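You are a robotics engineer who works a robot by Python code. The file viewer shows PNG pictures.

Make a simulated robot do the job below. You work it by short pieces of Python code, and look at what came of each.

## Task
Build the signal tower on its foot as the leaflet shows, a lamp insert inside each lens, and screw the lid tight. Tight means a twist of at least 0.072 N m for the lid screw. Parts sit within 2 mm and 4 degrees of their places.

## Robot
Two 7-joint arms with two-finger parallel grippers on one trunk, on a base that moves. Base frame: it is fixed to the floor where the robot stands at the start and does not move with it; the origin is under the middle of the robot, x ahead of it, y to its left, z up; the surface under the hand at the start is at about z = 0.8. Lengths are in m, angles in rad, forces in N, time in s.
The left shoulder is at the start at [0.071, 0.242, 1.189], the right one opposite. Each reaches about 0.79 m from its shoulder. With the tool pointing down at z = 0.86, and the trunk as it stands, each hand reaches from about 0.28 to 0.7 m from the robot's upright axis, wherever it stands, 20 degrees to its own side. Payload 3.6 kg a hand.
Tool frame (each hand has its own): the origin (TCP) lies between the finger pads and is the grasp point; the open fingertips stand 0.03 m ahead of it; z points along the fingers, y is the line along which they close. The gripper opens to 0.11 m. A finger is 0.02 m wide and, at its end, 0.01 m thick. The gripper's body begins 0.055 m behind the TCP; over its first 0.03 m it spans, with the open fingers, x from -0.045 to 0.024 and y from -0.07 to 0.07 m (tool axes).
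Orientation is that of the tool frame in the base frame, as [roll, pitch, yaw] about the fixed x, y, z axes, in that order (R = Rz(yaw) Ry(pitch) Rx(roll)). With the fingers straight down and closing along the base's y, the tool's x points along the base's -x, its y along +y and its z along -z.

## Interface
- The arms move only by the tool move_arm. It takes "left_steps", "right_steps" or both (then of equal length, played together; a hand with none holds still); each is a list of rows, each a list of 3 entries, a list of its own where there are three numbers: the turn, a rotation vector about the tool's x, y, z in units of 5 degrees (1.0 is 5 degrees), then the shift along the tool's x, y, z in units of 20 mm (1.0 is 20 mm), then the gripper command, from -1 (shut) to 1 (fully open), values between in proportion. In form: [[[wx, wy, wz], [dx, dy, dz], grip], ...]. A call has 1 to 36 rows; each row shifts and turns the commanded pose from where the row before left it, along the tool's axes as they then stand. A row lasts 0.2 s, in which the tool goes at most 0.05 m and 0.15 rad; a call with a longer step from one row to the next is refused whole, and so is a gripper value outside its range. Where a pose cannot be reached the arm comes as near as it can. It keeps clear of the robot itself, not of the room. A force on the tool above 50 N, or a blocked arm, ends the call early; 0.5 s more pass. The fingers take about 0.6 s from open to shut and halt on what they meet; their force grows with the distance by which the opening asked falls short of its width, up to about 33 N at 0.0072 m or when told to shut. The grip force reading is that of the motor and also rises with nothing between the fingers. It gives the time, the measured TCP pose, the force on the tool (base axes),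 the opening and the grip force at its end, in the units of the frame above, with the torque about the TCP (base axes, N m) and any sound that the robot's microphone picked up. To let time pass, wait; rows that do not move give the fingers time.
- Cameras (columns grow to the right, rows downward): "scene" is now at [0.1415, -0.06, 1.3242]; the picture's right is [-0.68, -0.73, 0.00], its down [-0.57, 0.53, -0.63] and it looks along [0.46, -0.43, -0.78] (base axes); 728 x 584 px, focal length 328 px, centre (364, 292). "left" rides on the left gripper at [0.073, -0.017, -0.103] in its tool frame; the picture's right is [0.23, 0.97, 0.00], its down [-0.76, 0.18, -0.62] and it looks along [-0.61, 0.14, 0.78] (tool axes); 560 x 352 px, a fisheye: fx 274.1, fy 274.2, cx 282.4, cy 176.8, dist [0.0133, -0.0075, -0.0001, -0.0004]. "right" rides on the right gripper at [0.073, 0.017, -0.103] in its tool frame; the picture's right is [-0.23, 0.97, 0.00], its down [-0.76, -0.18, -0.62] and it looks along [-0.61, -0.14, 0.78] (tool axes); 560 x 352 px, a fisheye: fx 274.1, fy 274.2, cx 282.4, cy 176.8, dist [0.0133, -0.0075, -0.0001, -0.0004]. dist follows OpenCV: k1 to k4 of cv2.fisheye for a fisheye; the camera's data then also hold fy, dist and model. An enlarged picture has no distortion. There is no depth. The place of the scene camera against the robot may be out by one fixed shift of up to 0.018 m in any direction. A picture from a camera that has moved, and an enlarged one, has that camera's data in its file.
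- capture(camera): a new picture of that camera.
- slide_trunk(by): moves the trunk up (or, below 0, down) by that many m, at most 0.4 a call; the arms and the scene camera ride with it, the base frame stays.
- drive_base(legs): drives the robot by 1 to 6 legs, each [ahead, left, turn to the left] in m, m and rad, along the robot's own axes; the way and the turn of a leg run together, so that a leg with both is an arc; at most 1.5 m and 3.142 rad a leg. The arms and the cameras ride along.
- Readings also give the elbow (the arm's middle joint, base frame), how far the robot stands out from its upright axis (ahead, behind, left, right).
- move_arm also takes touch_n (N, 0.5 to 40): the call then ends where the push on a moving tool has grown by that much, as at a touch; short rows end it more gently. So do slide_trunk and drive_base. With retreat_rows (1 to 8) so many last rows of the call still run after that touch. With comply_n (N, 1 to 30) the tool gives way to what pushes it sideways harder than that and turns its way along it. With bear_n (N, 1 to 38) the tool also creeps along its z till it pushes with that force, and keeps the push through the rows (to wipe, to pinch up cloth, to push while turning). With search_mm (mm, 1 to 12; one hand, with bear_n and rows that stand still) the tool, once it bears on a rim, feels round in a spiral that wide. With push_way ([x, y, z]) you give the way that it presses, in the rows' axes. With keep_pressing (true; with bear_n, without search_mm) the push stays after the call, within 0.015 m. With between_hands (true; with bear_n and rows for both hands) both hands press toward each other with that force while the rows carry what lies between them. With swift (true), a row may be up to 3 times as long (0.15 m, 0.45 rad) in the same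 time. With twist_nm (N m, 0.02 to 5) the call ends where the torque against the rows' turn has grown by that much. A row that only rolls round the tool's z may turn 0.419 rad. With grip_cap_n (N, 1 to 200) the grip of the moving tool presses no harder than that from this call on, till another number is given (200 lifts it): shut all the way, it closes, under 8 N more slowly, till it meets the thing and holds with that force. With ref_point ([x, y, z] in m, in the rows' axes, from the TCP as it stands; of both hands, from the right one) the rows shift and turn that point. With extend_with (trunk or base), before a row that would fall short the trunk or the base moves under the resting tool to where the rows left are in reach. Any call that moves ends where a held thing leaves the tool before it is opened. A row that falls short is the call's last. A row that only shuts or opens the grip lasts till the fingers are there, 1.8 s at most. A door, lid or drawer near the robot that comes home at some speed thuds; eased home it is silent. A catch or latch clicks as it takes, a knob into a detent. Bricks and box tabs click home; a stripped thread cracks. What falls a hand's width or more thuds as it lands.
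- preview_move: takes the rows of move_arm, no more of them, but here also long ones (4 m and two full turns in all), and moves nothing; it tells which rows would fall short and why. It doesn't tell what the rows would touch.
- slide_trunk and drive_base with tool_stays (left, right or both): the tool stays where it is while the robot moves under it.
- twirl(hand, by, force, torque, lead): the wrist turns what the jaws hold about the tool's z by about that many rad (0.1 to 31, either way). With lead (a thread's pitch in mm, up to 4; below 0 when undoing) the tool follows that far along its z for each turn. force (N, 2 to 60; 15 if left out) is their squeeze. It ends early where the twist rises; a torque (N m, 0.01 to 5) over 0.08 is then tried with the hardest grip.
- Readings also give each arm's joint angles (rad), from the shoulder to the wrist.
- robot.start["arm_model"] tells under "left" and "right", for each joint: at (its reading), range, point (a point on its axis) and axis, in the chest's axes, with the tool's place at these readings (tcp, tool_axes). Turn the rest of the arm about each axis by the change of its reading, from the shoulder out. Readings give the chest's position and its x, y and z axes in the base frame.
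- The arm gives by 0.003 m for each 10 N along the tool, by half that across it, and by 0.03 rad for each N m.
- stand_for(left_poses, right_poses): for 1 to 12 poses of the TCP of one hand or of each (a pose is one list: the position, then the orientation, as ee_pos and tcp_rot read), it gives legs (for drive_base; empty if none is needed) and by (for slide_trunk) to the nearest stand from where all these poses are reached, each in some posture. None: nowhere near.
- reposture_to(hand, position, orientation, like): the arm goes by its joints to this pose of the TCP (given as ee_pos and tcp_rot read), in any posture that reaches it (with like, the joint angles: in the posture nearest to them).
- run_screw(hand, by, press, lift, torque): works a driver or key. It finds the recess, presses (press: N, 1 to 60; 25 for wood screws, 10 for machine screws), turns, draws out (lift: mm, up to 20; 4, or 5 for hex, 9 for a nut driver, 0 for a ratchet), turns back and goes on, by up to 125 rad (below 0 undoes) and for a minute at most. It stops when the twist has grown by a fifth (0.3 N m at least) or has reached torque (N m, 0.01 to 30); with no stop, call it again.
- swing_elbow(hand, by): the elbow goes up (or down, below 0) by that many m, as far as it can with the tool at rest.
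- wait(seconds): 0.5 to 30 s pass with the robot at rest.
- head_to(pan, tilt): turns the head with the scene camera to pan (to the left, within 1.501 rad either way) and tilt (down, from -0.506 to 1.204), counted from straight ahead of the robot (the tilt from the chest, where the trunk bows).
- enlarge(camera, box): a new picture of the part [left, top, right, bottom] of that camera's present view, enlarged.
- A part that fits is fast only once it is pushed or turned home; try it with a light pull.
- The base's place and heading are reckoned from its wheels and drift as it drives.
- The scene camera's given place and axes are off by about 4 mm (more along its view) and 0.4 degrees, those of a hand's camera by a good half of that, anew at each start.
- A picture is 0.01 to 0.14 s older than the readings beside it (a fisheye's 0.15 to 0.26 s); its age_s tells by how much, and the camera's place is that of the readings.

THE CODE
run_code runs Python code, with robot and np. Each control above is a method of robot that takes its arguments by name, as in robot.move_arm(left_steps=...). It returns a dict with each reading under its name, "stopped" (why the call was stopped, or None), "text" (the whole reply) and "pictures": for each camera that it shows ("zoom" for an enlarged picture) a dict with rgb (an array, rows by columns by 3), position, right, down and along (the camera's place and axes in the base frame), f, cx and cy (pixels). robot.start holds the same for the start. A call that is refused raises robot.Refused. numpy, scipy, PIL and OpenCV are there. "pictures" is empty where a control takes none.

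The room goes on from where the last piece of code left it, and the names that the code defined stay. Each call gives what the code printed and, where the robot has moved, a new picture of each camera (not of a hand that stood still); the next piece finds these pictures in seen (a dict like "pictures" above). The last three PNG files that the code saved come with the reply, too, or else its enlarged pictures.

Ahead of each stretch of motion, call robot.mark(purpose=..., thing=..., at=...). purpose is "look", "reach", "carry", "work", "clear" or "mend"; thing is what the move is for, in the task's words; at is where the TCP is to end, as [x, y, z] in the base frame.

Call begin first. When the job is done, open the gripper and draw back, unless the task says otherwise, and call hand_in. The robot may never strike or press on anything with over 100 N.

Request:
begin()

```text
The code runs in /workdir/runs/start0.
time_s: 0.0
left_ee_pos: [0.4075, -0.0628, 1.2653]
left_tcp_rot: [-3.141, 0.0, -3.14]
left_wrist_force: [-0.4, 0.3, 0.5]
left_wrist_torque: [-0.02, 0.02, 0.02]
left_grip_width: 0.1099
left_grip_force: 0.1
left_joint angles: [2.449, -0.037, -1.66, 1.216, -1.574, 2.128, -2.599]
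left_elbow: [0.3034, 0.2011, 1.396]
right_ee_pos: [0.2868, -0.3774, 1.1606]
right_tcp_rot: [-3.14, 0.0, -3.139]
right_wrist_force: [0.1, -0.1, 0.4]
right_wrist_torque: [0.0, -0.03, -0.01]
right_grip_width: 0.1101
right_grip_force: 0.0
right_joint angles: [0.56, 2.238, -0.134, 2.286, 2.782, -1.717, 0.998]
right_elbow: [0.023, -0.4861, 1.3729]
trunk travel left (down, up): [-0.305, 0.459]
robot x, y, heading: [0.0022, 0.0007, -0.005]
stands out: [0.464, 0.27, 0.297, 0.568]
chest position: [0.052, 0.0003, 1.1918]
chest axes: [[0.9896, 0.0, -0.1437], [0.0, 1.0, 0.0002], [0.1437, -0.0002, 0.9896]]
head pan, tilt: [-0.749, 0.894]
at 0 s; pictures: scene, right, left
```

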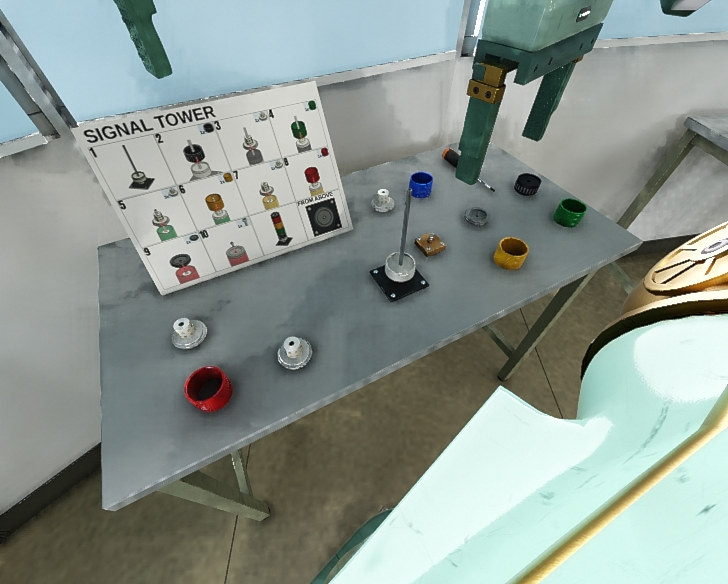

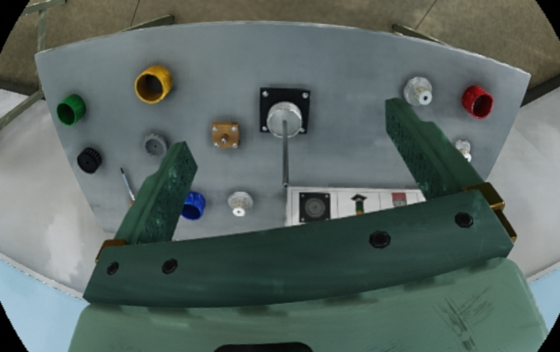

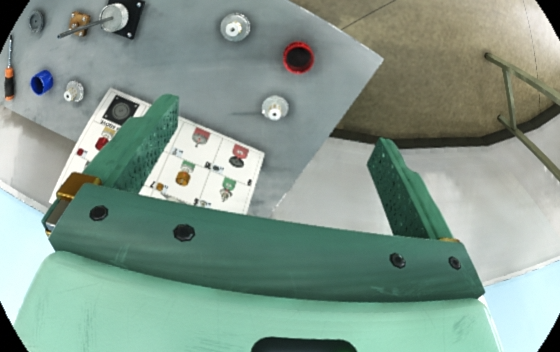

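```python
from PIL import Image
import cv2, json
s=robot.start
print(s.keys())
for k,v in s['pictures'].items():
    print(k,{a:b for a,b in v.items() if a!='rgb'})
print(s['arm_model'])
def zoom(cam,box,name=None):
    r=robot.enlarge(camera=cam,box=box)
    p=r['pictures']['zoom']
    if name: Image.fromarray(p['rgb']).save(name)
    return p
p=zoom('scene',[70,70,370,300],'a.png')
print({a:b for a,b in p.items() if a!='rgb'},p['rgb'].shape)
p=zoom('scene',[80,100,230,220],'b.png')
p=zoom('scene',[200,80,350,200],'c.png')
```

```text
dict_keys(['stopped', 'text', 'time_s', 'left_ee_pos', 'left_tcp_rot', 'left_wrist_force', 'left_wrist_torque', 'left_grip_width', 'left_grip_force', 'left_joint angles', 'left_elbow', 'right_ee_pos', 'right_tcp_rot', 'right_wrist_force', 'right_wrist_torque', 'right_grip_width', 'right_grip_force', 'right_joint angles', 'right_elbow', 'trunk travel left (down, up)', 'robot x, y, heading', 'stands out', 'chest position', 'chest axes', 'head pan, tilt', 'pictures', 'arm_model'])
scene {'position': array([ 0.1415, -0.06  ,  1.3242]), 'right': array([-6.804e-01, -7.329e-01,  1.000e-04]), 'down': array([-0.5716,  0.5306, -0.6259]), 'along': array([ 0.4586, -0.4259, -0.7799]), 'f': 328.2, 'cx': 364.0, 'cy': 292.0, 'age_s': 0.03}
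right {'position': array([ 0.2141, -0.3609,  1.2654]), 'right': array([2.263e-01, 9.741e-01, 2.000e-04]), 'down': array([ 0.7618, -0.1771,  0.6231]), 'along': array([ 0.6069, -0.1408, -0.7821]), 'f': 274.1, 'cx': 282.4, 'cy': 176.8, 'fy': 274.2, 'dist': array([ 0.0133, -0.0075, -0.0001, -0.0004]), 'model': 'fisheye', 'age_s': 0.172}
left {'position': array([ 0.3336, -0.0814,  1.3685]), 'right': array([-2.276e-01,  9.737e-01, -5.000e-04]), 'down': array([0.7619, 0.1783, 0.6227]), 'along': array([ 0.6064,  0.1413, -0.7825]), 'f': 274.1, 'cx': 282.4, 'cy': 176.8, 'fy': 274.2, 'dist': array([ 0.0133, -0.0075, -0.0001, -0.0004]), 'model': 'fisheye', 'age_s': 0.197}
{'left': {'at': [2.4487, -0.03718, -1.66033, 1.21702, -1.57429, 2.12791, -2.59845], 'range': [[-1.15192, 2.96706], [-0.40143, 2.56563], [-2.56563, 2.56563], [0.03491, 2.51327], [-2.86234, 2.86234], [-2.86234, 2.86234], [-3.00197, 3.00197]], 'point': [[0.0195, 0.1739, 0.0002], [0.0195, 0.242, 0.0002], [0.0792, 0.2385, 0.0721], [0.2199, 0.2014, 0.2376], [0.2611, 0.1232, 0.2767], [0.3127, -0.0622, 0.3132], [0.3206, -0.0622, 0.2588]], 'axis': [[0.0, -1.0, 0.0002], [-0.7697, 0.0002, 0.6385], [-0.638, 0.0371, -0.7691], [0.7687, 0.0892, -0.6334], [-0.2634, 0.9465, -0.1863], [0.3707, 0.7416, 0.5591], [-0.1437, 0.0003, 0.9896]], 'slides': [False, False, False, False, False, False, False], 'tcp': [0.34, -0.0622, 0.1252], 'tool_axes': [[-0.9896, -0.0005, -0.1438], [-0.0004, 1.0, -0.0003], [0.1437, -0.0003, -0.9896]]}, 'right': {'at': [0.56095, 2.23838, -0.13404, 2.28673, 2.78205, -1.7174, 0.99903], 'range': [[-1.15192, 2.96706], [-0.40143, 2.56563], [-2.56563, 2.56563], [0.03491, 2.51327], [-2.86234, 2.86234], [-2.86234, 2.86234], [-3.00197, 3.00197]], 'point': [[0.0195, -0.1734, 0.0002], [0.0195, -0.2415, 0.0003], [-0.0114,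 -0.315, 0.0493], [-0.0573, -0.4889, 0.1766], [0.0348, -0.466, 0.1953], [0.2093, -0.3773, 0.1928], [0.2173, -0.3773, 0.1384]], 'axis': [[0.0, -1.0, 0.0002], [-0.8465, -0.0001, -0.5324], [-0.3296, -0.7852, 0.5242], [-0.3012, 0.6137, 0.7298], [0.8914, 0.453, -0.0129], [0.7932, -0.4679, -0.3898], [0.1438, -0.0008, -0.9896]], 'slides': [False, False, False, False, False, False, False], 'tcp': [0.2367, -0.3774, 0.0048], 'tool_axes': [[-0.9896, -0.0015, -0.1438], [-0.0013, 1.0, -0.001], [0.1438, -0.0008, -0.9896]]}}
{'position': array([ 0.1415, -0.06  ,  1.3242]), 'right': array([-6.804e-01, -7.329e-01,  1.000e-04]), 'down': array([-0.5716,  0.5306, -0.6259]), 'along': array([ 0.4586, -0.4259, -0.7799]), 'f': 796.3, 'cx': 713.4, 'cy': 551.7, 'age_s': 0.03} (584, 728, 3)
at 0 s; pictures: a.png, b.png, c.png
```

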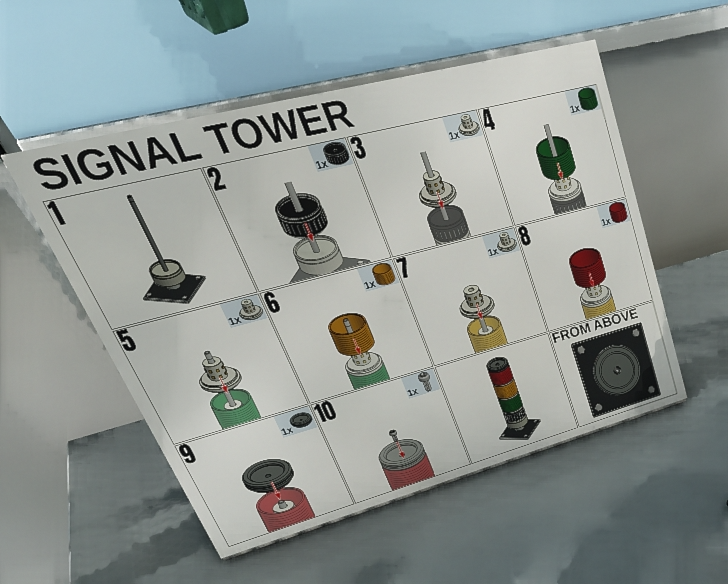

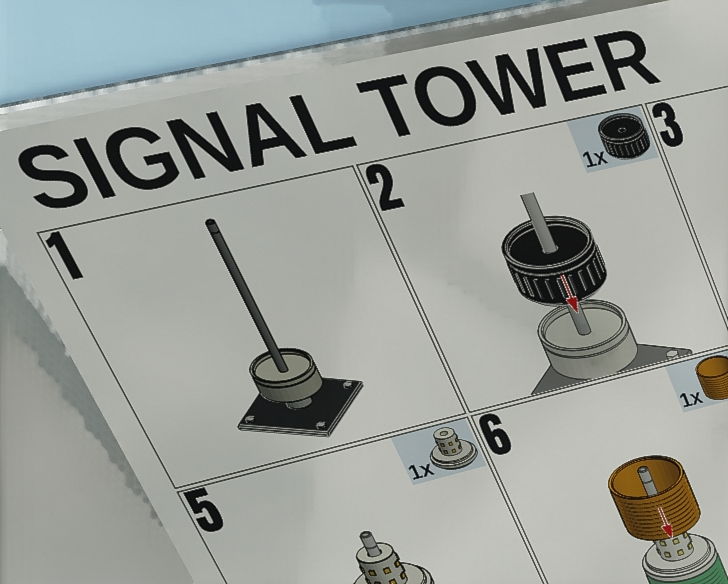

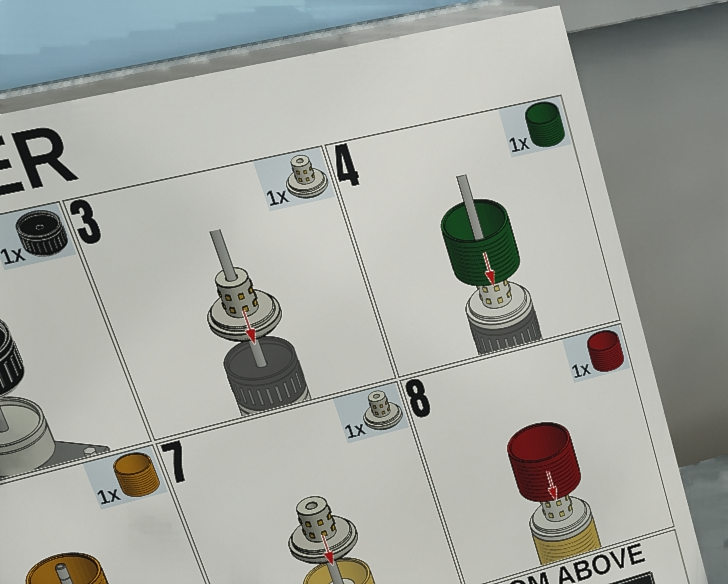

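```python
p=zoom('scene',[130,170,250,290],'a.png')
p=zoom('scene',[200,190,320,280],'b.png')
p=zoom('scene',[260,160,370,250],'c.png')
```

```text
at 0 s; pictures: a.png, b.png, c.png
```

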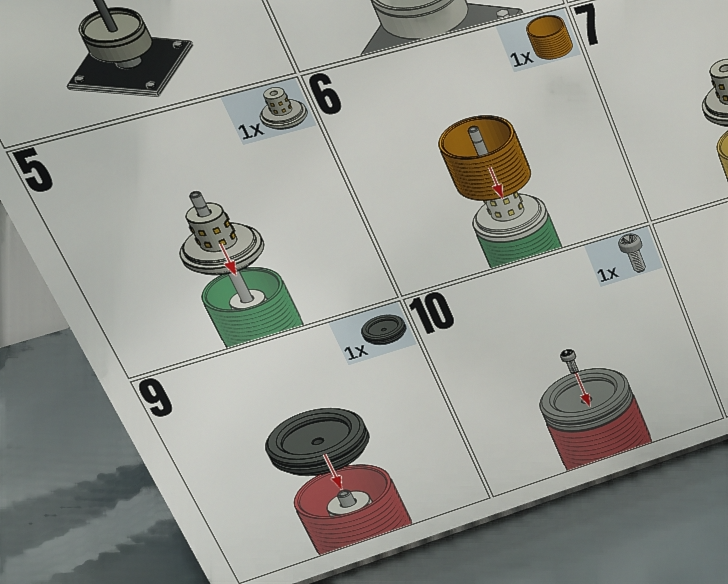

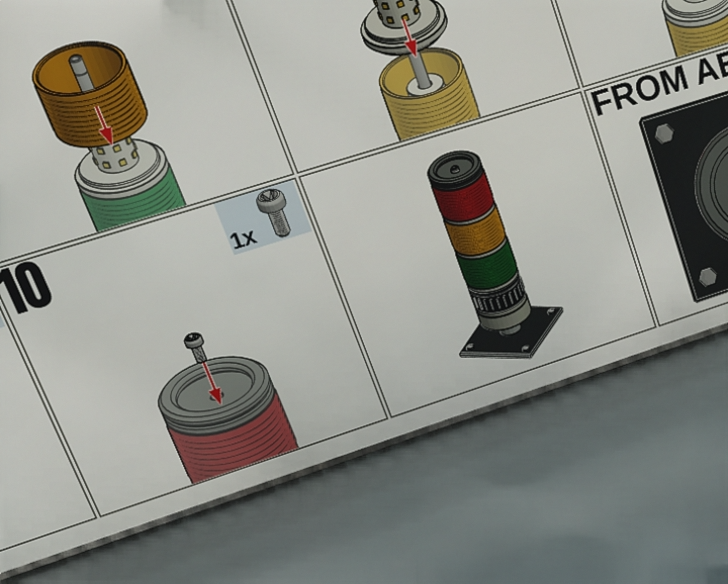

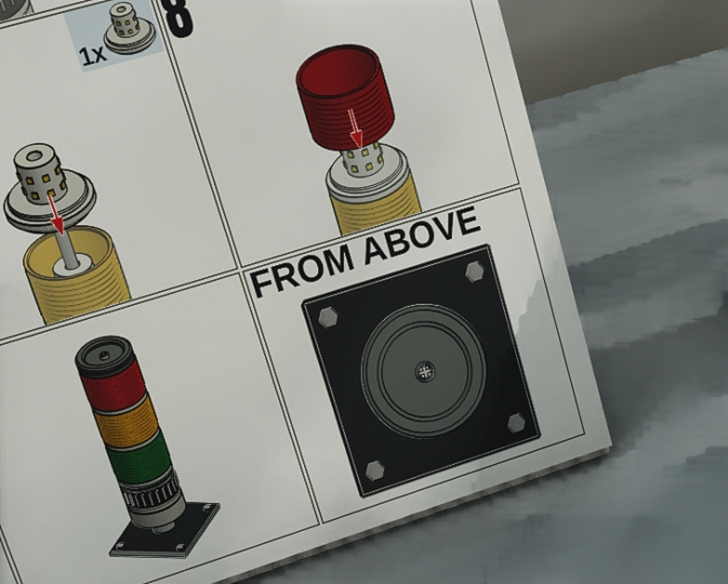

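```python
p=zoom('scene',[340,170,480,310],'a.png')
p=zoom('scene',[430,140,600,280],'b.png')
p=zoom('scene',[150,290,330,430],'c.png')
```

```text
at 0 s; pictures: a.png, b.png, c.png
```

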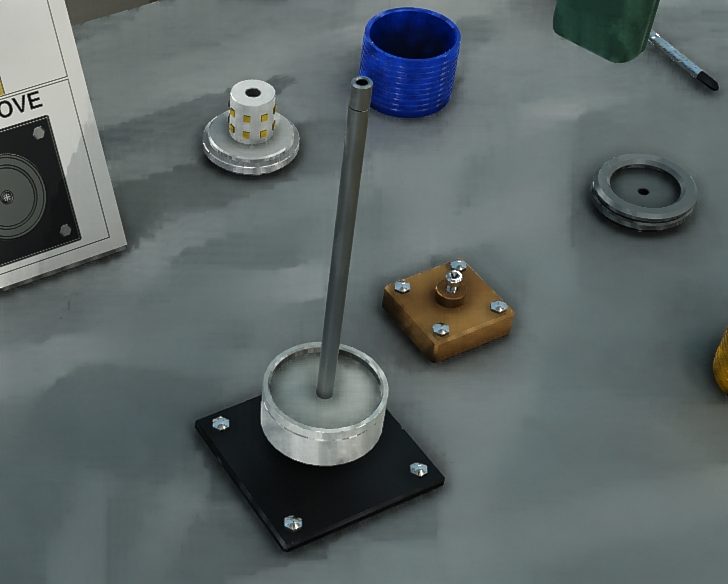

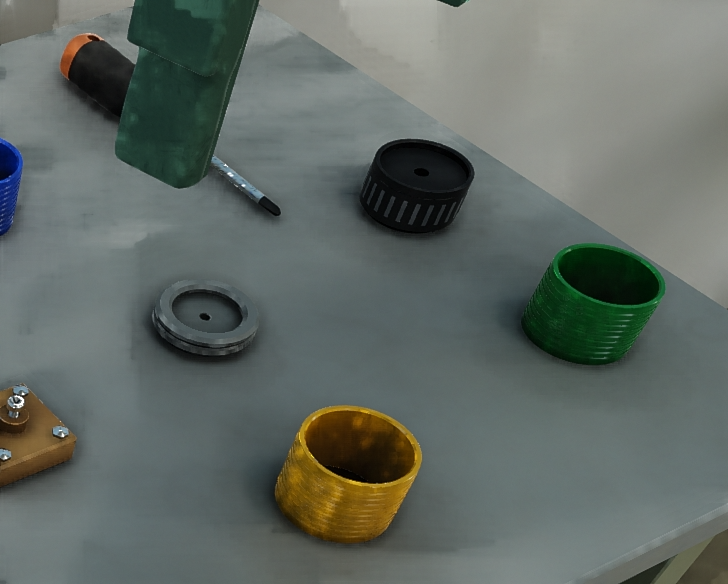

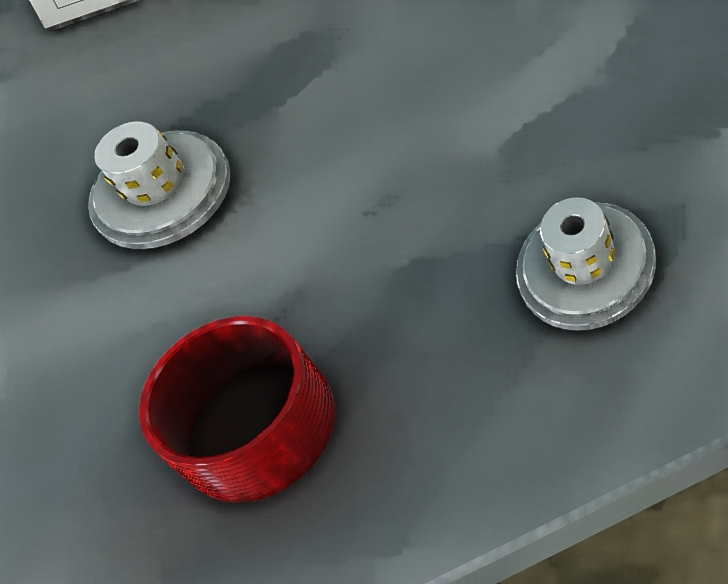

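```python
from scipy.spatial.transform import Rotation as Rot
from scipy.optimize import least_squares
np.set_printoptions(precision=4,suppress=True,linewidth=160)
def meta(p): return {a:b for a,b in p.items() if a!='rgb'}
def ray(p,u,v):
    fy=p.get('fy',p['f'])
    x=(u-p['cx'])/p['f']; y=(v-p['cy'])/fy
    if p.get('model')=='fisheye':
        td=np.hypot(x,y); k=p['dist']; t=td
        for _ in range(20):
            t=td/(1+k[0]*t**2+k[1]*t**4+k[2]*t**6+k[3]*t**8)
        s_=np.sin(t)/max(td,1e-12)
        d=x*s_*p['right']+y*s_*p['down']+np.cos(t)*p['along']
    else:
        d=x*p['right']+y*p['down']+p['along']
    return np.array(p['position']),d/np.linalg.norm(d)
def proj(p,P):
    P=np.atleast_2d(P)-p['position']
    x=P@p['right'];y=P@p['down'];z=P@p['along']
    fy=p.get('fy',p['f'])
    if p.get('model')=='fisheye':
        r=np.hypot(x,y);t=np.arctan2(r,z);k=p['dist']
        td=t*(1+k[0]*t**2+k[1]*t**4+k[2]*t**6+k[3]*t**8)
        return np.stack([p['cx']+p['f']*td*x/r,p['cy']+fy*td*y/r],1)
    return np.stack([p['cx']+p['f']*x/z,p['cy']+fy*y/z],1)
def onz(p,u,v,z):
    o,d=ray(p,u,v); return o+d*(z-o[2])/d[2]
def tri(obs):
    A=np.zeros((3,3));b=np.zeros(3);rs=[ray(*o) for o in obs]
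    for o,d in rs:
        M=np.eye(3)-np.outer(d,d);A+=M;b+=M@o
    P=np.linalg.solve(A,b)
    return P,[round(1000*np.linalg.norm(np.cross(P-o,d)),2) for o,d in rs]
S0=s['pictures']['scene'];R0=s['pictures']['right'];L0=s['pictures']['left']
for n,a,b in [('rodtop',(409.5,189),(286,185)),('red',(207,387),(482,104)),('amber',(514,245),(149,86)),('green',(573,205),(65,111)),('black',(529,180),(86,161)),('lid',(478,215),(154,144)),('screw',(432,237),(225,138)),('ins1',(383,191),(239,210)),('ins2',(291.5,343),(425,98))]:
    print(n,tri([(S0,*a),(R0,*b)]))
for uv in [(103,510),(641,241),(492,146),(99,247),(163,294),(353,229)]:
    print(uv,onz(S0,*uv,0.8))
zr1=zoom('right',[200,70,340,200],'a.png');print(meta(zr1),zr1['rgb'].shape)
zr2=zoom('right',[40,55,200,215],'b.png')
zl1=zoom('left',[0,0,160,110],'c.png');print(meta(zl1))
```

```text
rodtop (array([ 0.4068, -0.401 ,  1.0363]), [np.float64(2.19), np.float64(2.19)])
red (array([ 0.4489, -0.0211,  0.8484]), [np.float64(1.01), np.float64(1.01)])
amber (array([ 0.2866, -0.5867,  0.8897]), [np.float64(0.68), np.float64(0.68)])
green (array([ 0.2627, -0.7628,  0.9064]), [np.float64(0.88), np.float64(0.88)])
black (array([ 0.3742, -0.7923,  0.899 ]), [np.float64(1.23), np.float64(1.23)])
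lid (array([ 0.3995, -0.6465,  0.8627]), [np.float64(1.64), np.float64(1.64)])
screw (array([ 0.4178, -0.5071,  0.8713]), [np.float64(0.95), np.float64(0.95)])
ins1 (array([ 0.5868, -0.5374,  0.8771]), [np.float64(5.42), np.float64(5.42)])
ins2 (array([ 0.419 , -0.1569,  0.8559]), [np.float64(0.12), np.float64(0.12)])
(103, 510) [0.4133 0.1633 0.8   ]
(641, 241) [ 0.1209 -0.9255  0.8   ]
(492, 146) [ 0.6093 -1.0508  0.8   ]
(99, 247) [0.9619 0.0103 0.8   ]
(163, 294) [ 0.7246 -0.0425  0.8   ]
(353, 229) [ 0.6112 -0.4598  0.8   ]
{'position': array([ 0.2141, -0.3609,  1.2654]), 'right': array([0.2263, 0.9741, 0.0002]), 'down': array([ 0.7618, -0.1771,  0.6231]), 'along': array([ 0.6069, -0.1408, -0.7821]), 'f': 1016.9, 'cx': 331.7, 'cy': 450.3, 'age_s': 0.172} (560, 560, 3)
{'position': array([ 0.3336, -0.0814,  1.3685]), 'right': array([-0.2276,  0.9737, -0.0005]), 'down': array([0.7619, 0.1783, 0.6227]), 'along': array([ 0.6064,  0.1413, -0.7825]), 'f': 298.1, 'cx': 639.1, 'cy': 639.1, 'age_s': 0.197}
at 0 s; pictures: a.png, b.png, c.png
```

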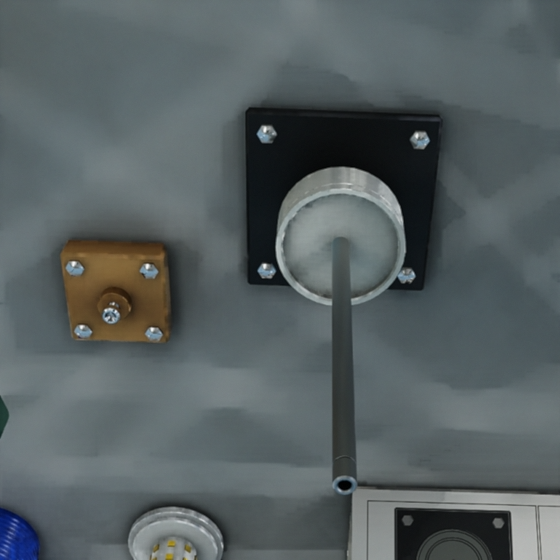

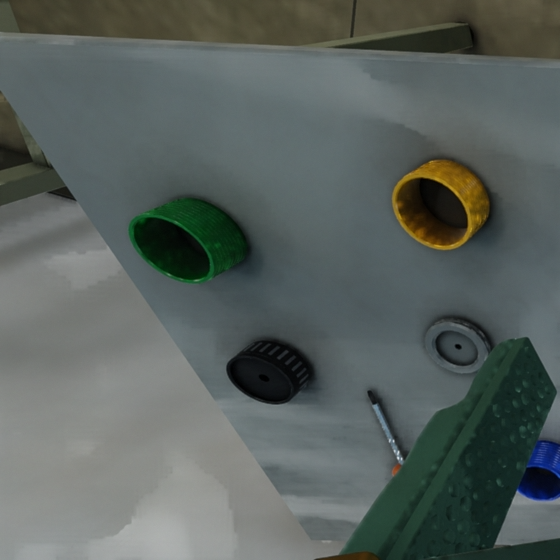

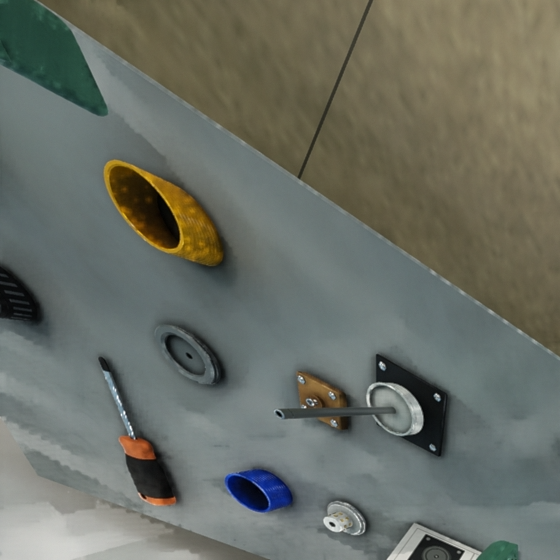

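```python
from PIL import ImageDraw
cur={'scene':S0,'right':R0,'left':L0}
def zoom_at(cam,P,half,base=None):
    b=base if base is not None else cur[cam]
    H,W=b['rgb'].shape[:2]
    u,v=proj(b,P)[0]
    l=int(np.clip(round(u-half),0,W-2*half));t=int(np.clip(round(v-half),0,H-2*half))
    return zoom(cam,[l,t,l+2*half,t+2*half])
def virt(p,P,span,n=240,up=None):
    # virtual pinhole camera at p's place looking at P, with span (m) across at P
    o=np.array(p['position']);a=np.array(P)-o;D=np.linalg.norm(a);a=a/D
    r=np.cross(a,[0,0,1.]) if up is None else np.cross(a,up)
    r/=np.linalg.norm(r);d=np.cross(a,r)
    f=n*D/span
    uu,vv=np.meshgrid(np.arange(n)+.5,np.arange(n)+.5)
    X=o+((uu-n/2)/f)[...,None]*r+((vv-n/2)/f)[...,None]*d+a
    m=proj(p,X.reshape(-1,3)).reshape(n,n,2).astype(np.float32)-.5
    im=cv2.remap(p['rgb'],m[...,0],m[...,1],cv2.INTER_CUBIC)
    return dict(rgb=im,position=o,right=r,down=d,along=a,f=f,cx=n/2,cy=n/2,src=p)
def sheet(ims,cols,name,labels=None):
    h,w=ims[0].shape[:2];rows=(len(ims)+cols-1)//cols
    S=Image.new('RGB',(cols*w,rows*h))
    for i,im in enumerate(ims):
        S.paste(Image.fromarray(im),((i%cols)*w,(i//cols)*h))
        if labels: ImageDraw.Draw(S).text(((i%cols)*w+3,(i//cols)*h+3),labels[i],fill=(255,255,0))
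    S.save(name)
zs1=zoom('scene',[340,170,480,310]);zs2=zoom('scene',[430,140,600,280])
F={'rod':[(zs1,361,83),(zr1,344.5,485),(zl1,279,413)],
 'b1':[(zs1,419,468.5),(zr1,266.5,134.5),(zl1,381,364)],
 'b2':[(zs1,293,522),(zr1,421,141),(zl1,437,396)],
 'b3':[(zs1,220,423),(zr1,407,276),(zl1,434,447)],
 'screw':[(zs1,455,276),(zr1,111,316)],
 'h1':[(zs1,499.5,306),(zr1,74.5,269),(zl1,304,380)],
 'h2':[(zs1,441,328.5),(zr1,149,271),(zl1,335.5,395.5)],
 'h3':[(zs1,402.5,286),(zr1,154,335),(zl1,335,423)],
 'lid':[(zs1,643.5,191.5),(zr2,458,347),(zl1,188.5,355)],
 'buz':[(zs2,422,172),(zr2,264,377.5)],
 'tip':[(zs2,280,214),(zr2,370,390),(zl1,100,357)],
}
for k,v in F.items():
    print(k,tri(v[:2]), tri(v[1:]) if len(v)>2 else '')
zl2=zoom('left',[200,0,340,130],'a.png')
zr3=zoom('right',[390,50,540,180],'b.png')
```

```text
rod (array([ 0.4085, -0.4018,  1.0346]), [np.float64(1.15), np.float64(1.15)]) (array([ 0.4172, -0.4039,  1.0226]), [np.float64(0.16), np.float64(0.16)])
b1 (array([ 0.368 , -0.4259,  0.8388]), [np.float64(1.55), np.float64(1.55)]) (array([ 0.3738, -0.4274,  0.8268]), [np.float64(0.22), np.float64(0.22)])
b2 (array([ 0.3872, -0.3617,  0.8361]), [np.float64(1.4), np.float64(1.4)]) (array([ 0.3926, -0.3613,  0.8254]), [np.float64(0.41), np.float64(0.41)])
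b3 (array([ 0.4518, -0.3794,  0.8363]), [np.float64(0.25), np.float64(0.25)]) (array([ 0.4601, -0.3797,  0.8208]), [np.float64(0.67), np.float64(0.67)])
screw (array([ 0.4231, -0.5118,  0.8687]), [np.float64(0.67), np.float64(0.67)]) 
h1 (array([ 0.4026, -0.5241,  0.8554]), [np.float64(1.3), np.float64(1.3)]) (array([ 0.4158, -0.5343,  0.8286]), [np.float64(0.73), np.float64(0.73)])
h2 (array([ 0.4129, -0.4925,  0.853 ]), [np.float64(0.82), np.float64(0.82)]) (array([ 0.4249, -0.4997,  0.8277]), [np.float64(1.21), np.float64(1.21)])
h3 (array([ 0.4456, -0.5013,  0.8537]), [np.float64(0.61), np.float64(0.61)]) (array([ 0.4584, -0.5086,  0.8318]), [np.float64(0.28), np.float64(0.28)])
lid (array([ 0.4058, -0.6506,  0.8567]), [np.float64(1.31), np.float64(1.31)]) (array([ 0.4218, -0.6724,  0.8265]), [np.float64(0.32), np.float64(0.32)])
buz (array([ 0.3785, -0.7991,  0.8927]), [np.float64(1.82), np.float64(1.82)]) 
tip (array([ 0.4246, -0.7455,  0.8671]), [np.float64(0.88), np.float64(0.88)]) (array([ 0.4505, -0.7903,  0.8231]), [np.float64(1.84), np.float64(1.84)])
at 0 s; pictures: a.png, b.png
```

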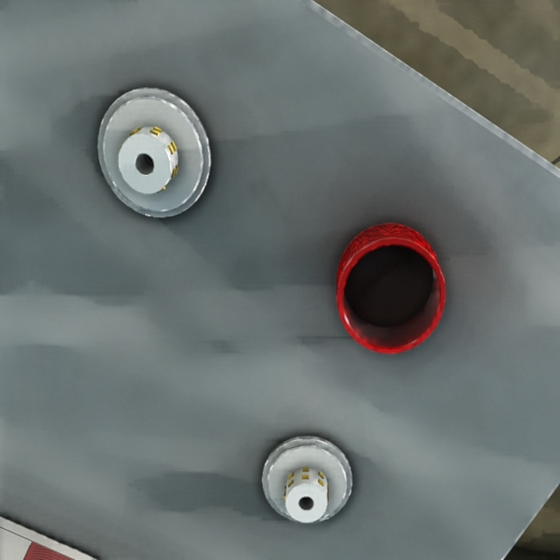

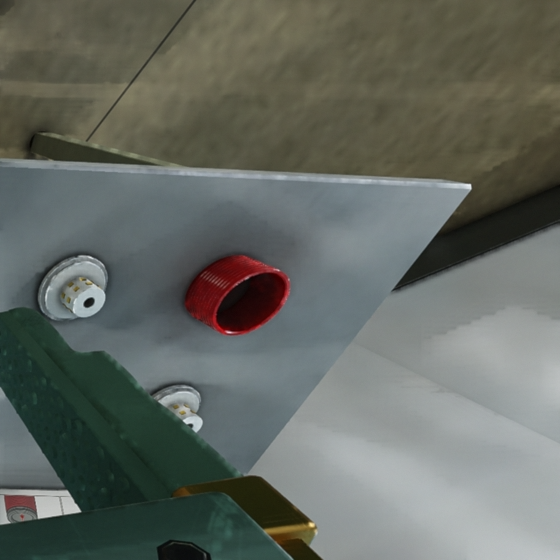

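```python
zs3=zoom('scene',[150,290,330,430])
F.update({'i2':[(zs3,572.5,224.5),(zr3,89.5,302),(zl2,145,164)],
 'i3':[(zs3,127,146.5),(zl2,306,503.5)],
 'i1':[(zs1,253.5,92),(zl1,331,522.5)],
 'red':[(zs3,222,389),(zr3,253,303),(zl2,391.5,296)],
 'amber':[(zs2,361,448),(zr2,433.5,210),(zl1,146.5,208)],
 'green':[(zs2,609.5,276),(zr2,170,249)],
 'tc':[(S0,103,510),(zr3,471,187),(L0,382.5,59)],
 'leafc':[(zs1,128,246),(zr1,354,489)],
})
def which(p):
    for k,b in (('scene',S0),('right',R0),('left',L0)):
        if np.allclose(p['position'],b['position']): return k
def corr(p,dp,dw):
    q=dict(p);R=Rot.from_rotvec(dw).as_matrix()
    q['position']=p['position']+dp
    for a in('right','down','along'): q[a]=R@p[a]
    return q
names=list(F)
cams=['scene','right','left']
def res(x):
    r=[]
    C={c:(x[6*i:6*i+3],x[6*i+3:6*i+6]) for i,c in enumerate(cams)}
    for j,n in enumerate(names):
        P=x[18+3*j:21+3*j]
        for p,u,v in F[n]:
            o,d=ray(corr(p,*C[which(p)]),u,v)
            e=(P-o)/np.linalg.norm(P-o)
            r+=list(np.cross(e,d)/(0.001 if n not in('tc','red','amber','green','leafc','tip') else 0.003))
    r+=list(C['scene'][0]/0.009)+list(C['scene'][1]/0.005)
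    for c in('right','left'): r+=list(C[c][0]/0.0017)+list(C[c][1]/0.003)
    return np.array(r)
x0=np.r_[np.zeros(18),np.concatenate([tri(F[n])[0] for n in names])]
sol=least_squares(res,x0)
print(sol.cost,sol.x[:18].reshape(3,6))
PT={n:sol.x[18+3*j:21+3*j] for j,n in enumerate(names)}
for n in names: print(n,PT[n])
CC={c:(sol.x[6*i:6*i+3],sol.x[6*i+3:6*i+6]) for i,c in enumerate(cams)}
```

```text
20.27639621551541 [[ 0.0064 -0.0021 -0.0106  0.0052 -0.0011 -0.0001]
 [-0.0001 -0.0002  0.0004 -0.0006  0.0012 -0.0003]
 [-0.0002  0.0003 -0.     -0.0008 -0.0007  0.0002]]
rod [ 0.4175 -0.4045  1.0218]
b1 [ 0.3745 -0.4285  0.8238]
b2 [ 0.393  -0.362   0.8235]
b3 [ 0.4602 -0.3805  0.8208]
screw [ 0.4353 -0.521   0.8462]
h1 [ 0.4155 -0.5351  0.8293]
h2 [ 0.4246 -0.5004  0.8291]
h3 [ 0.4586 -0.5098  0.8309]
lid [ 0.4225 -0.6752  0.8236]
buz [ 0.4025 -0.8595  0.8424]
tip [ 0.451  -0.7935  0.8204]
i2 [ 0.4205 -0.1546  0.8532]
i3 [ 0.5773 -0.0411  0.8525]
i1 [ 0.6052 -0.5473  0.8571]
red [ 0.4509 -0.0222  0.8548]
amber [ 0.2962 -0.6085  0.8536]
green [ 0.2765 -0.8292  0.851 ]
tc [0.4102 0.1536 0.811 ]
leafc [ 0.589  -0.4355  0.8204]
at 0 s; pictures: 018_zoom.png
```

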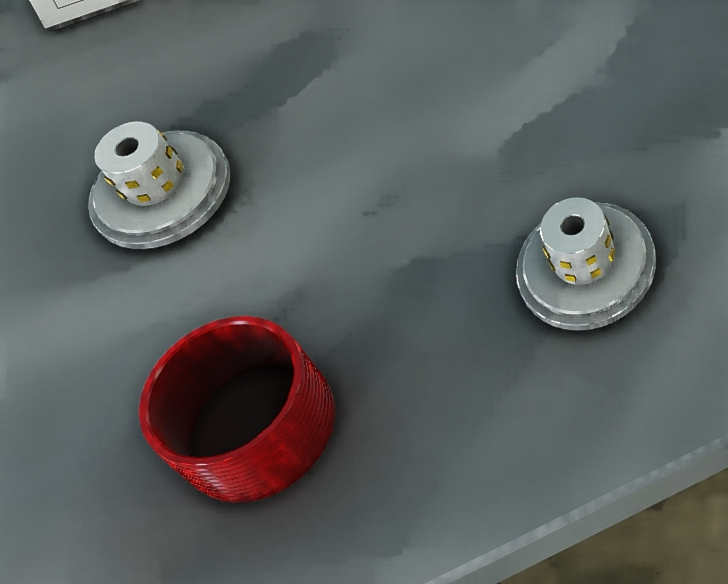

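```python
def cz(cam,P,half): return corr(zoom_at(cam,P,half),*CC[cam])
V={}
for n,dz in [('i2',-0.018),('red',-0.018),('buz',-0.012),('lid',0),('screw',-0.008),('rod',-0.01)]:
    P=PT[n]+[0,0,dz]
    V[n]=virt(cz('scene',P-CC['scene'][0],45),P,0.08,480)
    print(n,V[n]['along'],np.degrees(np.arcsin(-V[n]['along'][2])))
sheet([V[n]['rgb'] for n in V],3,'a.png',list(V))
```

```text
i2 [ 0.4884 -0.1656 -0.8568] 58.95394344706195
red [ 0.5351  0.0705 -0.8418] 57.33334818639342
buz [ 0.2635 -0.825  -0.4999] 29.994178225730295
lid [ 0.3303 -0.7374 -0.5892] 36.102475469765636
screw [ 0.3989 -0.6369 -0.6597] 41.28035638336586
rod [ 0.5087 -0.6459 -0.5692] 34.69741459409177
at 0 s; pictures: a.png
```

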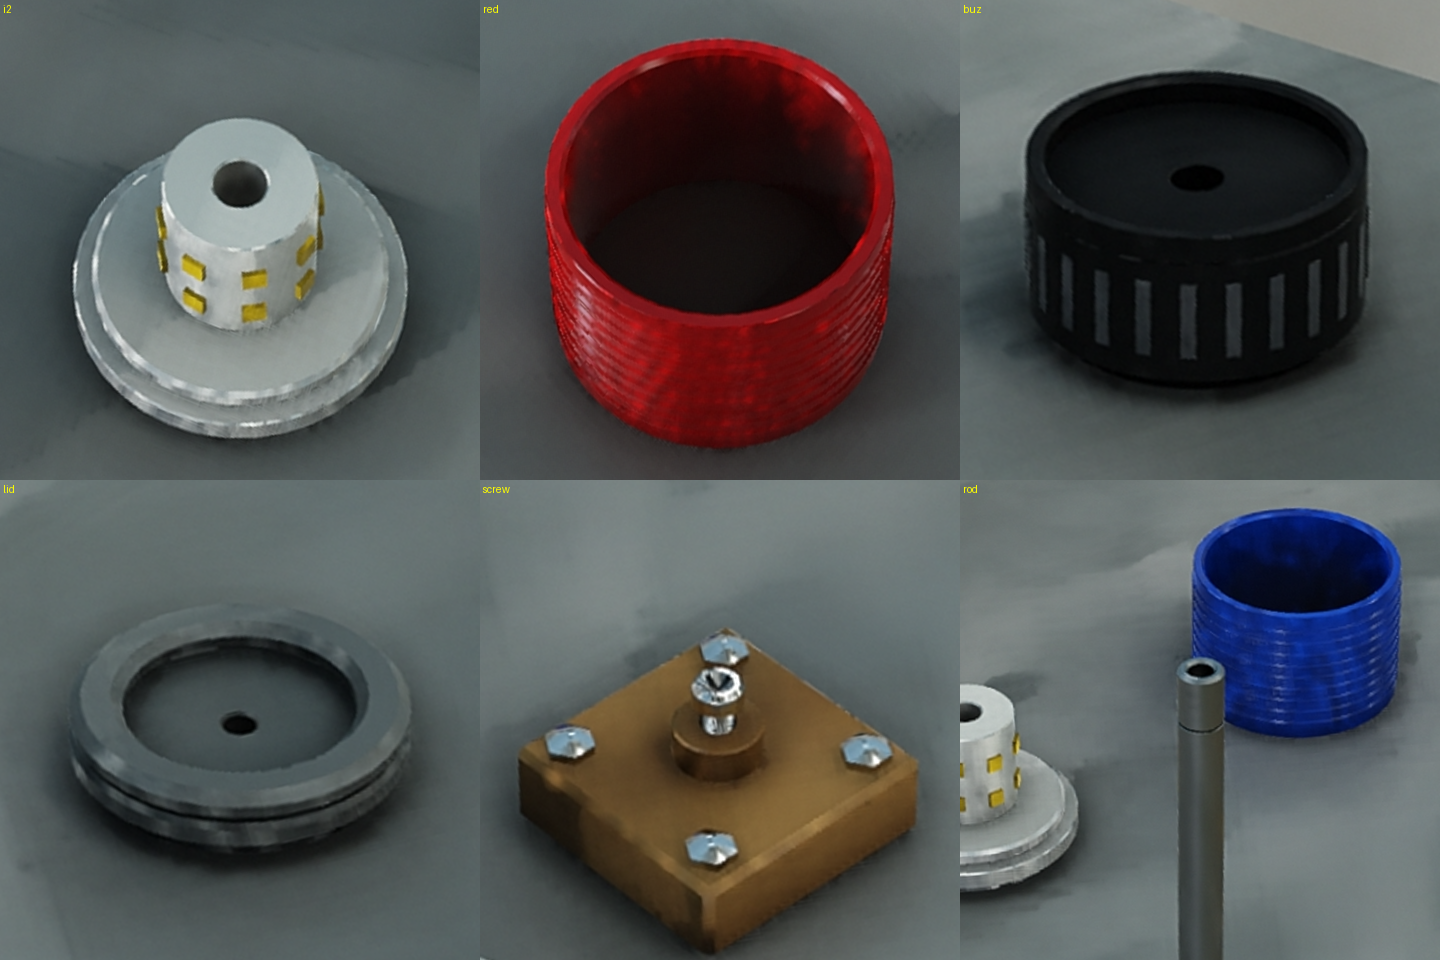

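```python
AM=s['arm_model']
def fk_chest(h,q,pts=False):
    m=AM[h];R=np.eye(3);t=np.zeros(3);ps=[];ax=[]
    for i in range(7):
        a=np.array(m['axis'][i]);a=a/np.linalg.norm(a);p=np.array(m['point'][i])
        ps.append(R@p+t);ax.append(R@a)
        Ri=Rot.from_rotvec(a*(q[i]-m['at'][i])).as_matrix()
        t=R@(p-Ri@p)+t;R=R@Ri
    P=R@np.array(m['tcp'])+t;T=R@np.array(m['tool_axes']).T
    return (P,T,np.array(ps),np.array(ax)) if pts else (P,T)
def chest(r): return np.array(r['chest position']),np.array(r['chest axes']).T
def pose(r,h): return np.array(r[h+'_ee_pos']),Rot.from_euler('xyz',r[h+'_tcp_rot']).as_matrix()
for h in('left','right'):
    P,T,ps,ax=fk_chest(h,s[h+'_joint angles'],True);c,C=chest(s);print(c+C@P,pose(s,h)[0]);print(c+ps@C.T)
def ori(az,tilt,camtop=True):
    # fingers point down, leaning by tilt toward azimuth az; camera on the upper (far) side if camtop
    az,tilt=np.radians(az),np.radians(tilt)
    f=np.array([np.cos(az),np.sin(az),0]);Z=np.array([0,0,1.])
    z=np.sin(tilt)*f-np.cos(tilt)*Z;x=np.cos(tilt)*f+np.sin(tilt)*Z
    if not camtop:x=-x
    return np.stack([x,np.cross(z,x),z],1)
def ik(h,P,T,q0,it=60):
    q=np.array(q0,float);rg=np.array(AM[h]['range']);mid=rg.mean(1);hw=(rg[:,1]-rg[:,0])/2
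    for k in range(it):
        p,t,ps,ax=fk_chest(h,q,True)
        e=np.r_[P-p,0.3*Rot.from_matrix(T@t.T).as_rotvec()]
        J=np.vstack([np.cross(ax,p-ps).T,0.3*ax.T])
        Ji=J.T@np.linalg.inv(J@J.T+1e-4*np.eye(6))
        u=(q-mid)/hw
        dq=Ji@e+(np.eye(7)-Ji@J)@(-0.3*u**5)*(k<it-10)
        dq*=min(1,0.3/max(abs(dq).max(),1e-9))
        q=np.clip(q+dq,rg[:,0]+.02,rg[:,1]-.02)
        if np.linalg.norm(e)<2e-4 and abs(dq).max()<5e-3:break
    return q,np.linalg.norm(e),np.minimum(q-rg[:,0],rg[:,1]-q).min()
Sc=corr(S0,*CC['scene'])
for uv in [(103,510),(641,241),(492,146),(99,247),(163,294),(353,229),(268,516),(501,379)]:
    print(uv,onz(Sc,*uv,0.814),onz(Sc,*uv,0.0))
zl1c=corr(zl1,*CC['left']);zs2c=corr(zs2,*CC['scene'])
print('handle end',onz(zl1c,162,502,0.829),onz(zs2c,78,54,0.829),'front',onz(zl1c,133,438,0.826))
def PL(P,T): return list(map(float,P))+list(map(float,Rot.from_matrix(T).as_euler('xyz')))
rod=PT['rod']
rp=[PL([*PT[n][:2],0.84],ori(-15,50)) for n in('buz','green','amber','i1')]+[PL([*rod[:2],z],ori(15,50)) for z in(0.88,1.07)]+[PL([*PT[n][:2],0.85],ori(-15,0,False)) for n in('lid','screw')]+[PL([0.55,-0.79,0.85],ori(0,10,False))]
lp=[PL([*PT[n][:2],0.84],ori(-15,50)) for n in('i2','i3','red')]+[PL([*rod[:2],z],ori(-45,50)) for z in(0.9,1.07)]
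print(robot.stand_for(left_poses=lp,right_poses=rp)['text'])
```

```text
[ 0.4066 -0.0619  1.2672] [ 0.4075 -0.0628  1.2653]
[[ 0.0713  0.1742  1.1892]
 [ 0.0713  0.2423  1.1892]
 [ 0.1407  0.2388  1.2518]
 [ 0.3037  0.2017  1.3955]
 [ 0.3501  0.1236  1.4283]
 [ 0.4065 -0.0618  1.4572]
 [ 0.4065 -0.0618  1.4022]]
[ 0.2871 -0.3771  1.1624] [ 0.2868 -0.3774  1.1606]
[[ 0.0713 -0.1731  1.1892]
 [ 0.0713 -0.2412  1.1892]
 [ 0.0479 -0.3147  1.2422]
 [ 0.0209 -0.4887  1.3747]
 [ 0.1147 -0.4658  1.3799]
 [ 0.2871 -0.3772  1.3523]
 [ 0.2872 -0.3772  1.2974]]
(103, 510) [0.4082 0.1539 0.814 ] [0.8324 0.5059 0.    ]
(641, 241) [ 0.1289 -0.8771  0.814 ] [ 0.098  -2.2052  0.    ]
(492, 146) [ 0.5903 -0.9954  0.814 ] [ 1.3111 -2.5162  0.    ]
(99, 247) [0.9321 0.0077 0.814 ] [2.2101 0.1213 0.    ]
(163, 294) [ 0.7049 -0.0428  0.814 ] [ 1.6125 -0.0113  0.    ]
(353, 229) [ 0.5946 -0.4394  0.814 ] [ 1.3227 -1.0541  0.    ]
(268, 516) [0.2592 0.0029 0.814 ] [0.4407 0.1088 0.    ]
(501, 379) [ 0.1605 -0.3707  0.814 ] [ 0.1812 -0.8736  0.    ]
handle end [ 0.6478 -0.8399  0.829 ] [ 0.6436 -0.8399  0.829 ] front [ 0.5504 -0.8193  0.826 ]
legs: [[0.0, -0.375, 0.0]]
by: 0.0
at 0 s; pictures: scene
```

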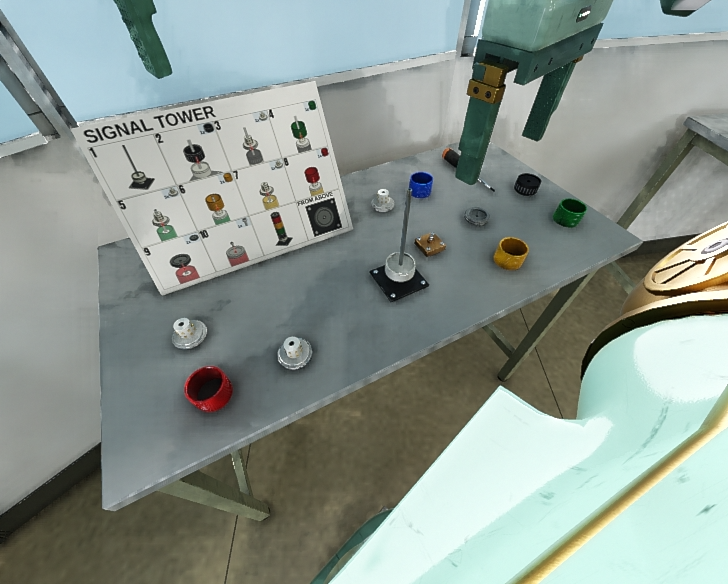

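```python
def rows_from(P,T,ws):
    rows=[]
    for (p,t,g) in ws:
        w=Rot.from_matrix(T.T@t).as_rotvec();d=T.T@(np.array(p)-P)
        rows.append([list(map(float,w/np.radians(5))),list(map(float,d/0.02)),float(g)])
        P,T=np.array(p,float),t
    return rows
hd=-0.266;nv=np.array([np.cos(hd),np.sin(hd),0]);tv=np.array([-np.sin(hd),np.cos(hd),0])
stand=0.06*nv-0.34*tv
def rf(P,z=None):
    P=np.array(P,float);return np.array([(P-stand)@nv,(P-stand)@tv,P[2] if z is None else z])
PT['hf']=np.array([0.5504,-0.8193,0.828]);PT['he']=np.array([0.646,-0.84,0.829])
for n in PT: print(n,rf(PT[n]))
P,T=pose(s,'right')
ws=[([0.42,-0.38,1.05],ori(90,15),1),(rf(PT['buz'],0.93),ori(0,55),1),(rf(PT['buz'],0.84),ori(0,55),1),(rf(PT['buz'],0.95),ori(0,55),1),(rf(rod,1.07),ori(40,55),1),(rf(rod,0.88),ori(40,55),1),([0.42,-0.06,0.95],ori(30,55),1),(rf(PT['i1'],0.85),ori(20,55),1),(rf(PT['i1'],1.0),ori(20,55),1),(rf(rod,1.07),ori(40,55),1),(rf(rod,0.91),ori(40,55),1),(rf(PT['green'],0.85),ori(0,55),1),(rf(rod,1.07),ori(40,55),1)]
r=robot.preview_move(right_steps=rows_from(P,T,ws));print(r['text']);print(r.keys())
c,C=chest(s)
def track(h,q,P,T,ws,c=c,C=C):
    for (p,t,g) in ws:
        w=Rot.from_matrix(T.T@t).as_rotvec();n=int(max(np.linalg.norm(w)/0.15,np.linalg.norm(np.array(p)-P)/0.04))+1
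        for k in range(1,n+1):
            q,e,m=ik(h,C.T@(P+(np.array(p)-P)*k/n-c),C.T@T@Rot.from_rotvec(w*k/n).as_matrix(),q,it=16)
        print(np.array(p),np.round(q,2),round(e,4),round(m,2),c+C@fk_chest(h,q,True)[2][3]);P,T=np.array(p),t
track('right',s['right_joint angles'],P,T,ws)
ws[0]=([0.42,-0.38,1.05],ori(-90,15),1)
r=robot.preview_move(right_steps=rows_from(P,T,ws));print(r['text'])
track('right',s['right_joint angles'],P,T,ws)
```

```text
rod [0.4492 0.0595 1.0218]
b1 [0.414  0.025  0.8238]
b2 [0.4144 0.094  0.8235]
b3 [0.484  0.0939 0.8208]
screw [ 0.497  -0.0482  0.8462]
h1 [ 0.4815 -0.067   0.8293]
h2 [ 0.4812 -0.0311  0.8291]
h3 [ 0.5165 -0.0313  0.8309]
lid [ 0.5252 -0.2004  0.8236]
buz [ 0.5543 -0.3835  0.8424]
tip [ 0.5837 -0.307   0.8204]
i2 [0.3864 0.3014 0.8532]
i3 [0.5078 0.4521 0.8525]
i1 [ 0.6678 -0.029   0.8571]
red [0.3809 0.4372 0.8548]
amber [ 0.3857 -0.1693  0.8536]
green [ 0.4247 -0.3874  0.851 ]
tc [0.2954 0.5961 0.811 ]
leafc [0.6228 0.0747 0.8204]
hf [ 0.6864 -0.3058  0.828 ]
he [ 0.7841 -0.3006  0.829 ]
right hand would fall short: row 5, 6, 7, 8, 9, 10, 11, 12, 13 (row 5: joint 2, 5 at its end (1 is at the shoulder); short by 0.296 m and 0.436 rad; another posture of the arm reaches the last pose; with extend_with the robot looks for a place from which the rows are in reach)
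dict_keys(['stopped', 'text', 'right hand would fall short', 'pictures'])
[ 0.42 -0.38  1.05] [-0.28  2.02  0.27  1.89  2.56 -1.4   2.31] 0.0001 0.3 [ 0.1547 -0.5194  1.3069]
[ 0.5543 -0.3835  0.93  ] [-0.85  2.3   0.16  1.94  2.73  0.74  2.28] 0.0002 0.13 [ 0.2646 -0.4704  1.2803]
[ 0.5543 -0.3835  0.84  ] [-1.13  2.38  0.25  1.75  2.52  0.87  2.46] 0.0432 0.02 [ 0.3009 -0.4507  1.2294]
[ 0.5543 -0.3835  0.95  ] [-0.77  2.31  0.12  1.97  2.77  0.71  2.28] 0.0 0.09 [ 0.2577 -0.4689  1.2969]
[0.4492 0.0595 1.07  ] [-0.75  2.55  0.93  2.35  2.84  1.11  1.74] 0.2278 0.02 [ 0.2935 -0.3969  1.3461]
[0.4492 0.0595 0.88  ] [-1.13  2.55  0.86  2.19  2.74  1.35  1.66] 0.2892 0.02 [ 0.3358 -0.398   1.2498]
[ 0.42 -0.06  0.95] [-1.13  2.55  0.8   2.43  2.81  1.41  1.62] 0.0817 0.02 [ 0.3356 -0.399   1.2483]
[ 0.6678 -0.029   0.85  ] [-1.13  2.55  0.79  1.58  2.84  0.91  1.86] 0.3287 0.02 [ 0.3355 -0.3992  1.2481]
[ 0.6678 -0.029   1.    ] [-1.03  2.55  0.75  1.69  2.84  0.81  1.66] 0.2403 0.02 [ 0.3283 -0.3999  1.2729]
[0.4492 0.0595 1.07  ] [-0.76  2.55  0.95  2.35  2.84  1.12  1.71] 0.2285 0.02 [ 0.2957 -0.3967  1.3432]
[0.4492 0.0595 0.91  ] [-1.13  2.55  0.92  2.21  2.84  1.31  1.62] 0.2575 0.02 [ 0.336  -0.3972  1.2512]
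[ 0.4247 -0.3874  0.85  ] [-1.07  2.06  0.09  2.15  2.28  1.12  2.15] 0.0002 0.08 [ 0.2198 -0.5161  1.2137]
[0.4492 0.0595 1.07  ] [-0.79  2.55  0.98  2.35  2.84  1.14  1.65] 0.2297 0.02 [ 0.3002 -0.3962  1.3369]
right hand would fall short: row 5, 6, 7, 8, 9, 10, 11, 12, 13 (row 5: joint 1, 2 at its end (1 is at the shoulder); short by 0.1 m and 0.14 rad; another posture of the arm reaches the last pose; with extend_with the robot looks for a place from which the rows are in reach)
[ 0.42 -0.38  1.05] [-0.48  2.15  0.53  2.05  2.23 -1.68 -0.28] 0.0001 0.41 [ 0.1985 -0.494   1.3238]
[ 0.5543 -0.3835  0.93  ] [-0.91  2.16  0.32  1.94  0.09 -0.71 -0.75] 0.0001 0.24 [ 0.2417 -0.4959  1.2547]
[ 0.5543 -0.3835  0.84  ] [-1.13  2.39  0.24  1.75 -0.17 -0.87 -0.21] 0.0412 0.02 [ 0.3023 -0.4491  1.2298]
[ 0.5543 -0.3835  0.95  ] [-0.79  2.23  0.2   1.97  0.08 -0.7  -0.67] 0.0001 0.34 [ 0.2447 -0.4852  1.282 ]
[0.4492 0.0595 1.07  ] [-1.13  2.55  1.31  2.24  0.97 -1.25 -1.22] 0.1344 0.02 [ 0.3357 -0.393   1.2617]
[0.4492 0.0595 0.88  ] [-1.13  2.55  0.86  2.19  0.36 -1.35 -0.72] 0.2889 0.02 [ 0.3358 -0.398   1.2498]
[ 0.42 -0.06  0.95] [-1.13  2.55  0.8   2.43  0.47 -1.41 -0.72] 0.0814 0.02 [ 0.3356 -0.399   1.2483]
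[ 0.6678 -0.029   0.85  ] [-1.13  2.55  0.8   1.56  0.33 -0.87 -0.75] 0.3249 0.02 [ 0.3356 -0.399   1.2483]
[ 0.6678 -0.029   1.    ] [-1.13  2.55  1.06  1.6   0.81 -0.83 -1.32] 0.1911 0.02 [ 0.3362 -0.3953  1.2548]
[0.4492 0.0595 1.07  ] [-1.13  2.55  1.31  2.24  0.97 -1.25 -1.22] 0.1345 0.02 [ 0.3357 -0.393   1.2617]
[0.4492 0.0595 0.91  ] [-1.13  2.55  0.92  2.21  0.43 -1.31 -0.79] 0.2572 0.02 [ 0.336  -0.3972  1.2512]
[ 0.4247 -0.3874  0.85  ] [-1.06  2.08  0.07  2.15 -0.25 -1.14 -0.35] 0.0002 0.09 [ 0.2254 -0.5127  1.2165]
[0.4492 0.0595 1.07  ] [-1.13  2.55  1.31  2.24  0.97 -1.25 -1.22] 0.1344 0.02 [ 0.3357 -0.393   1.2617]
at 0 s; pictures: scene
```

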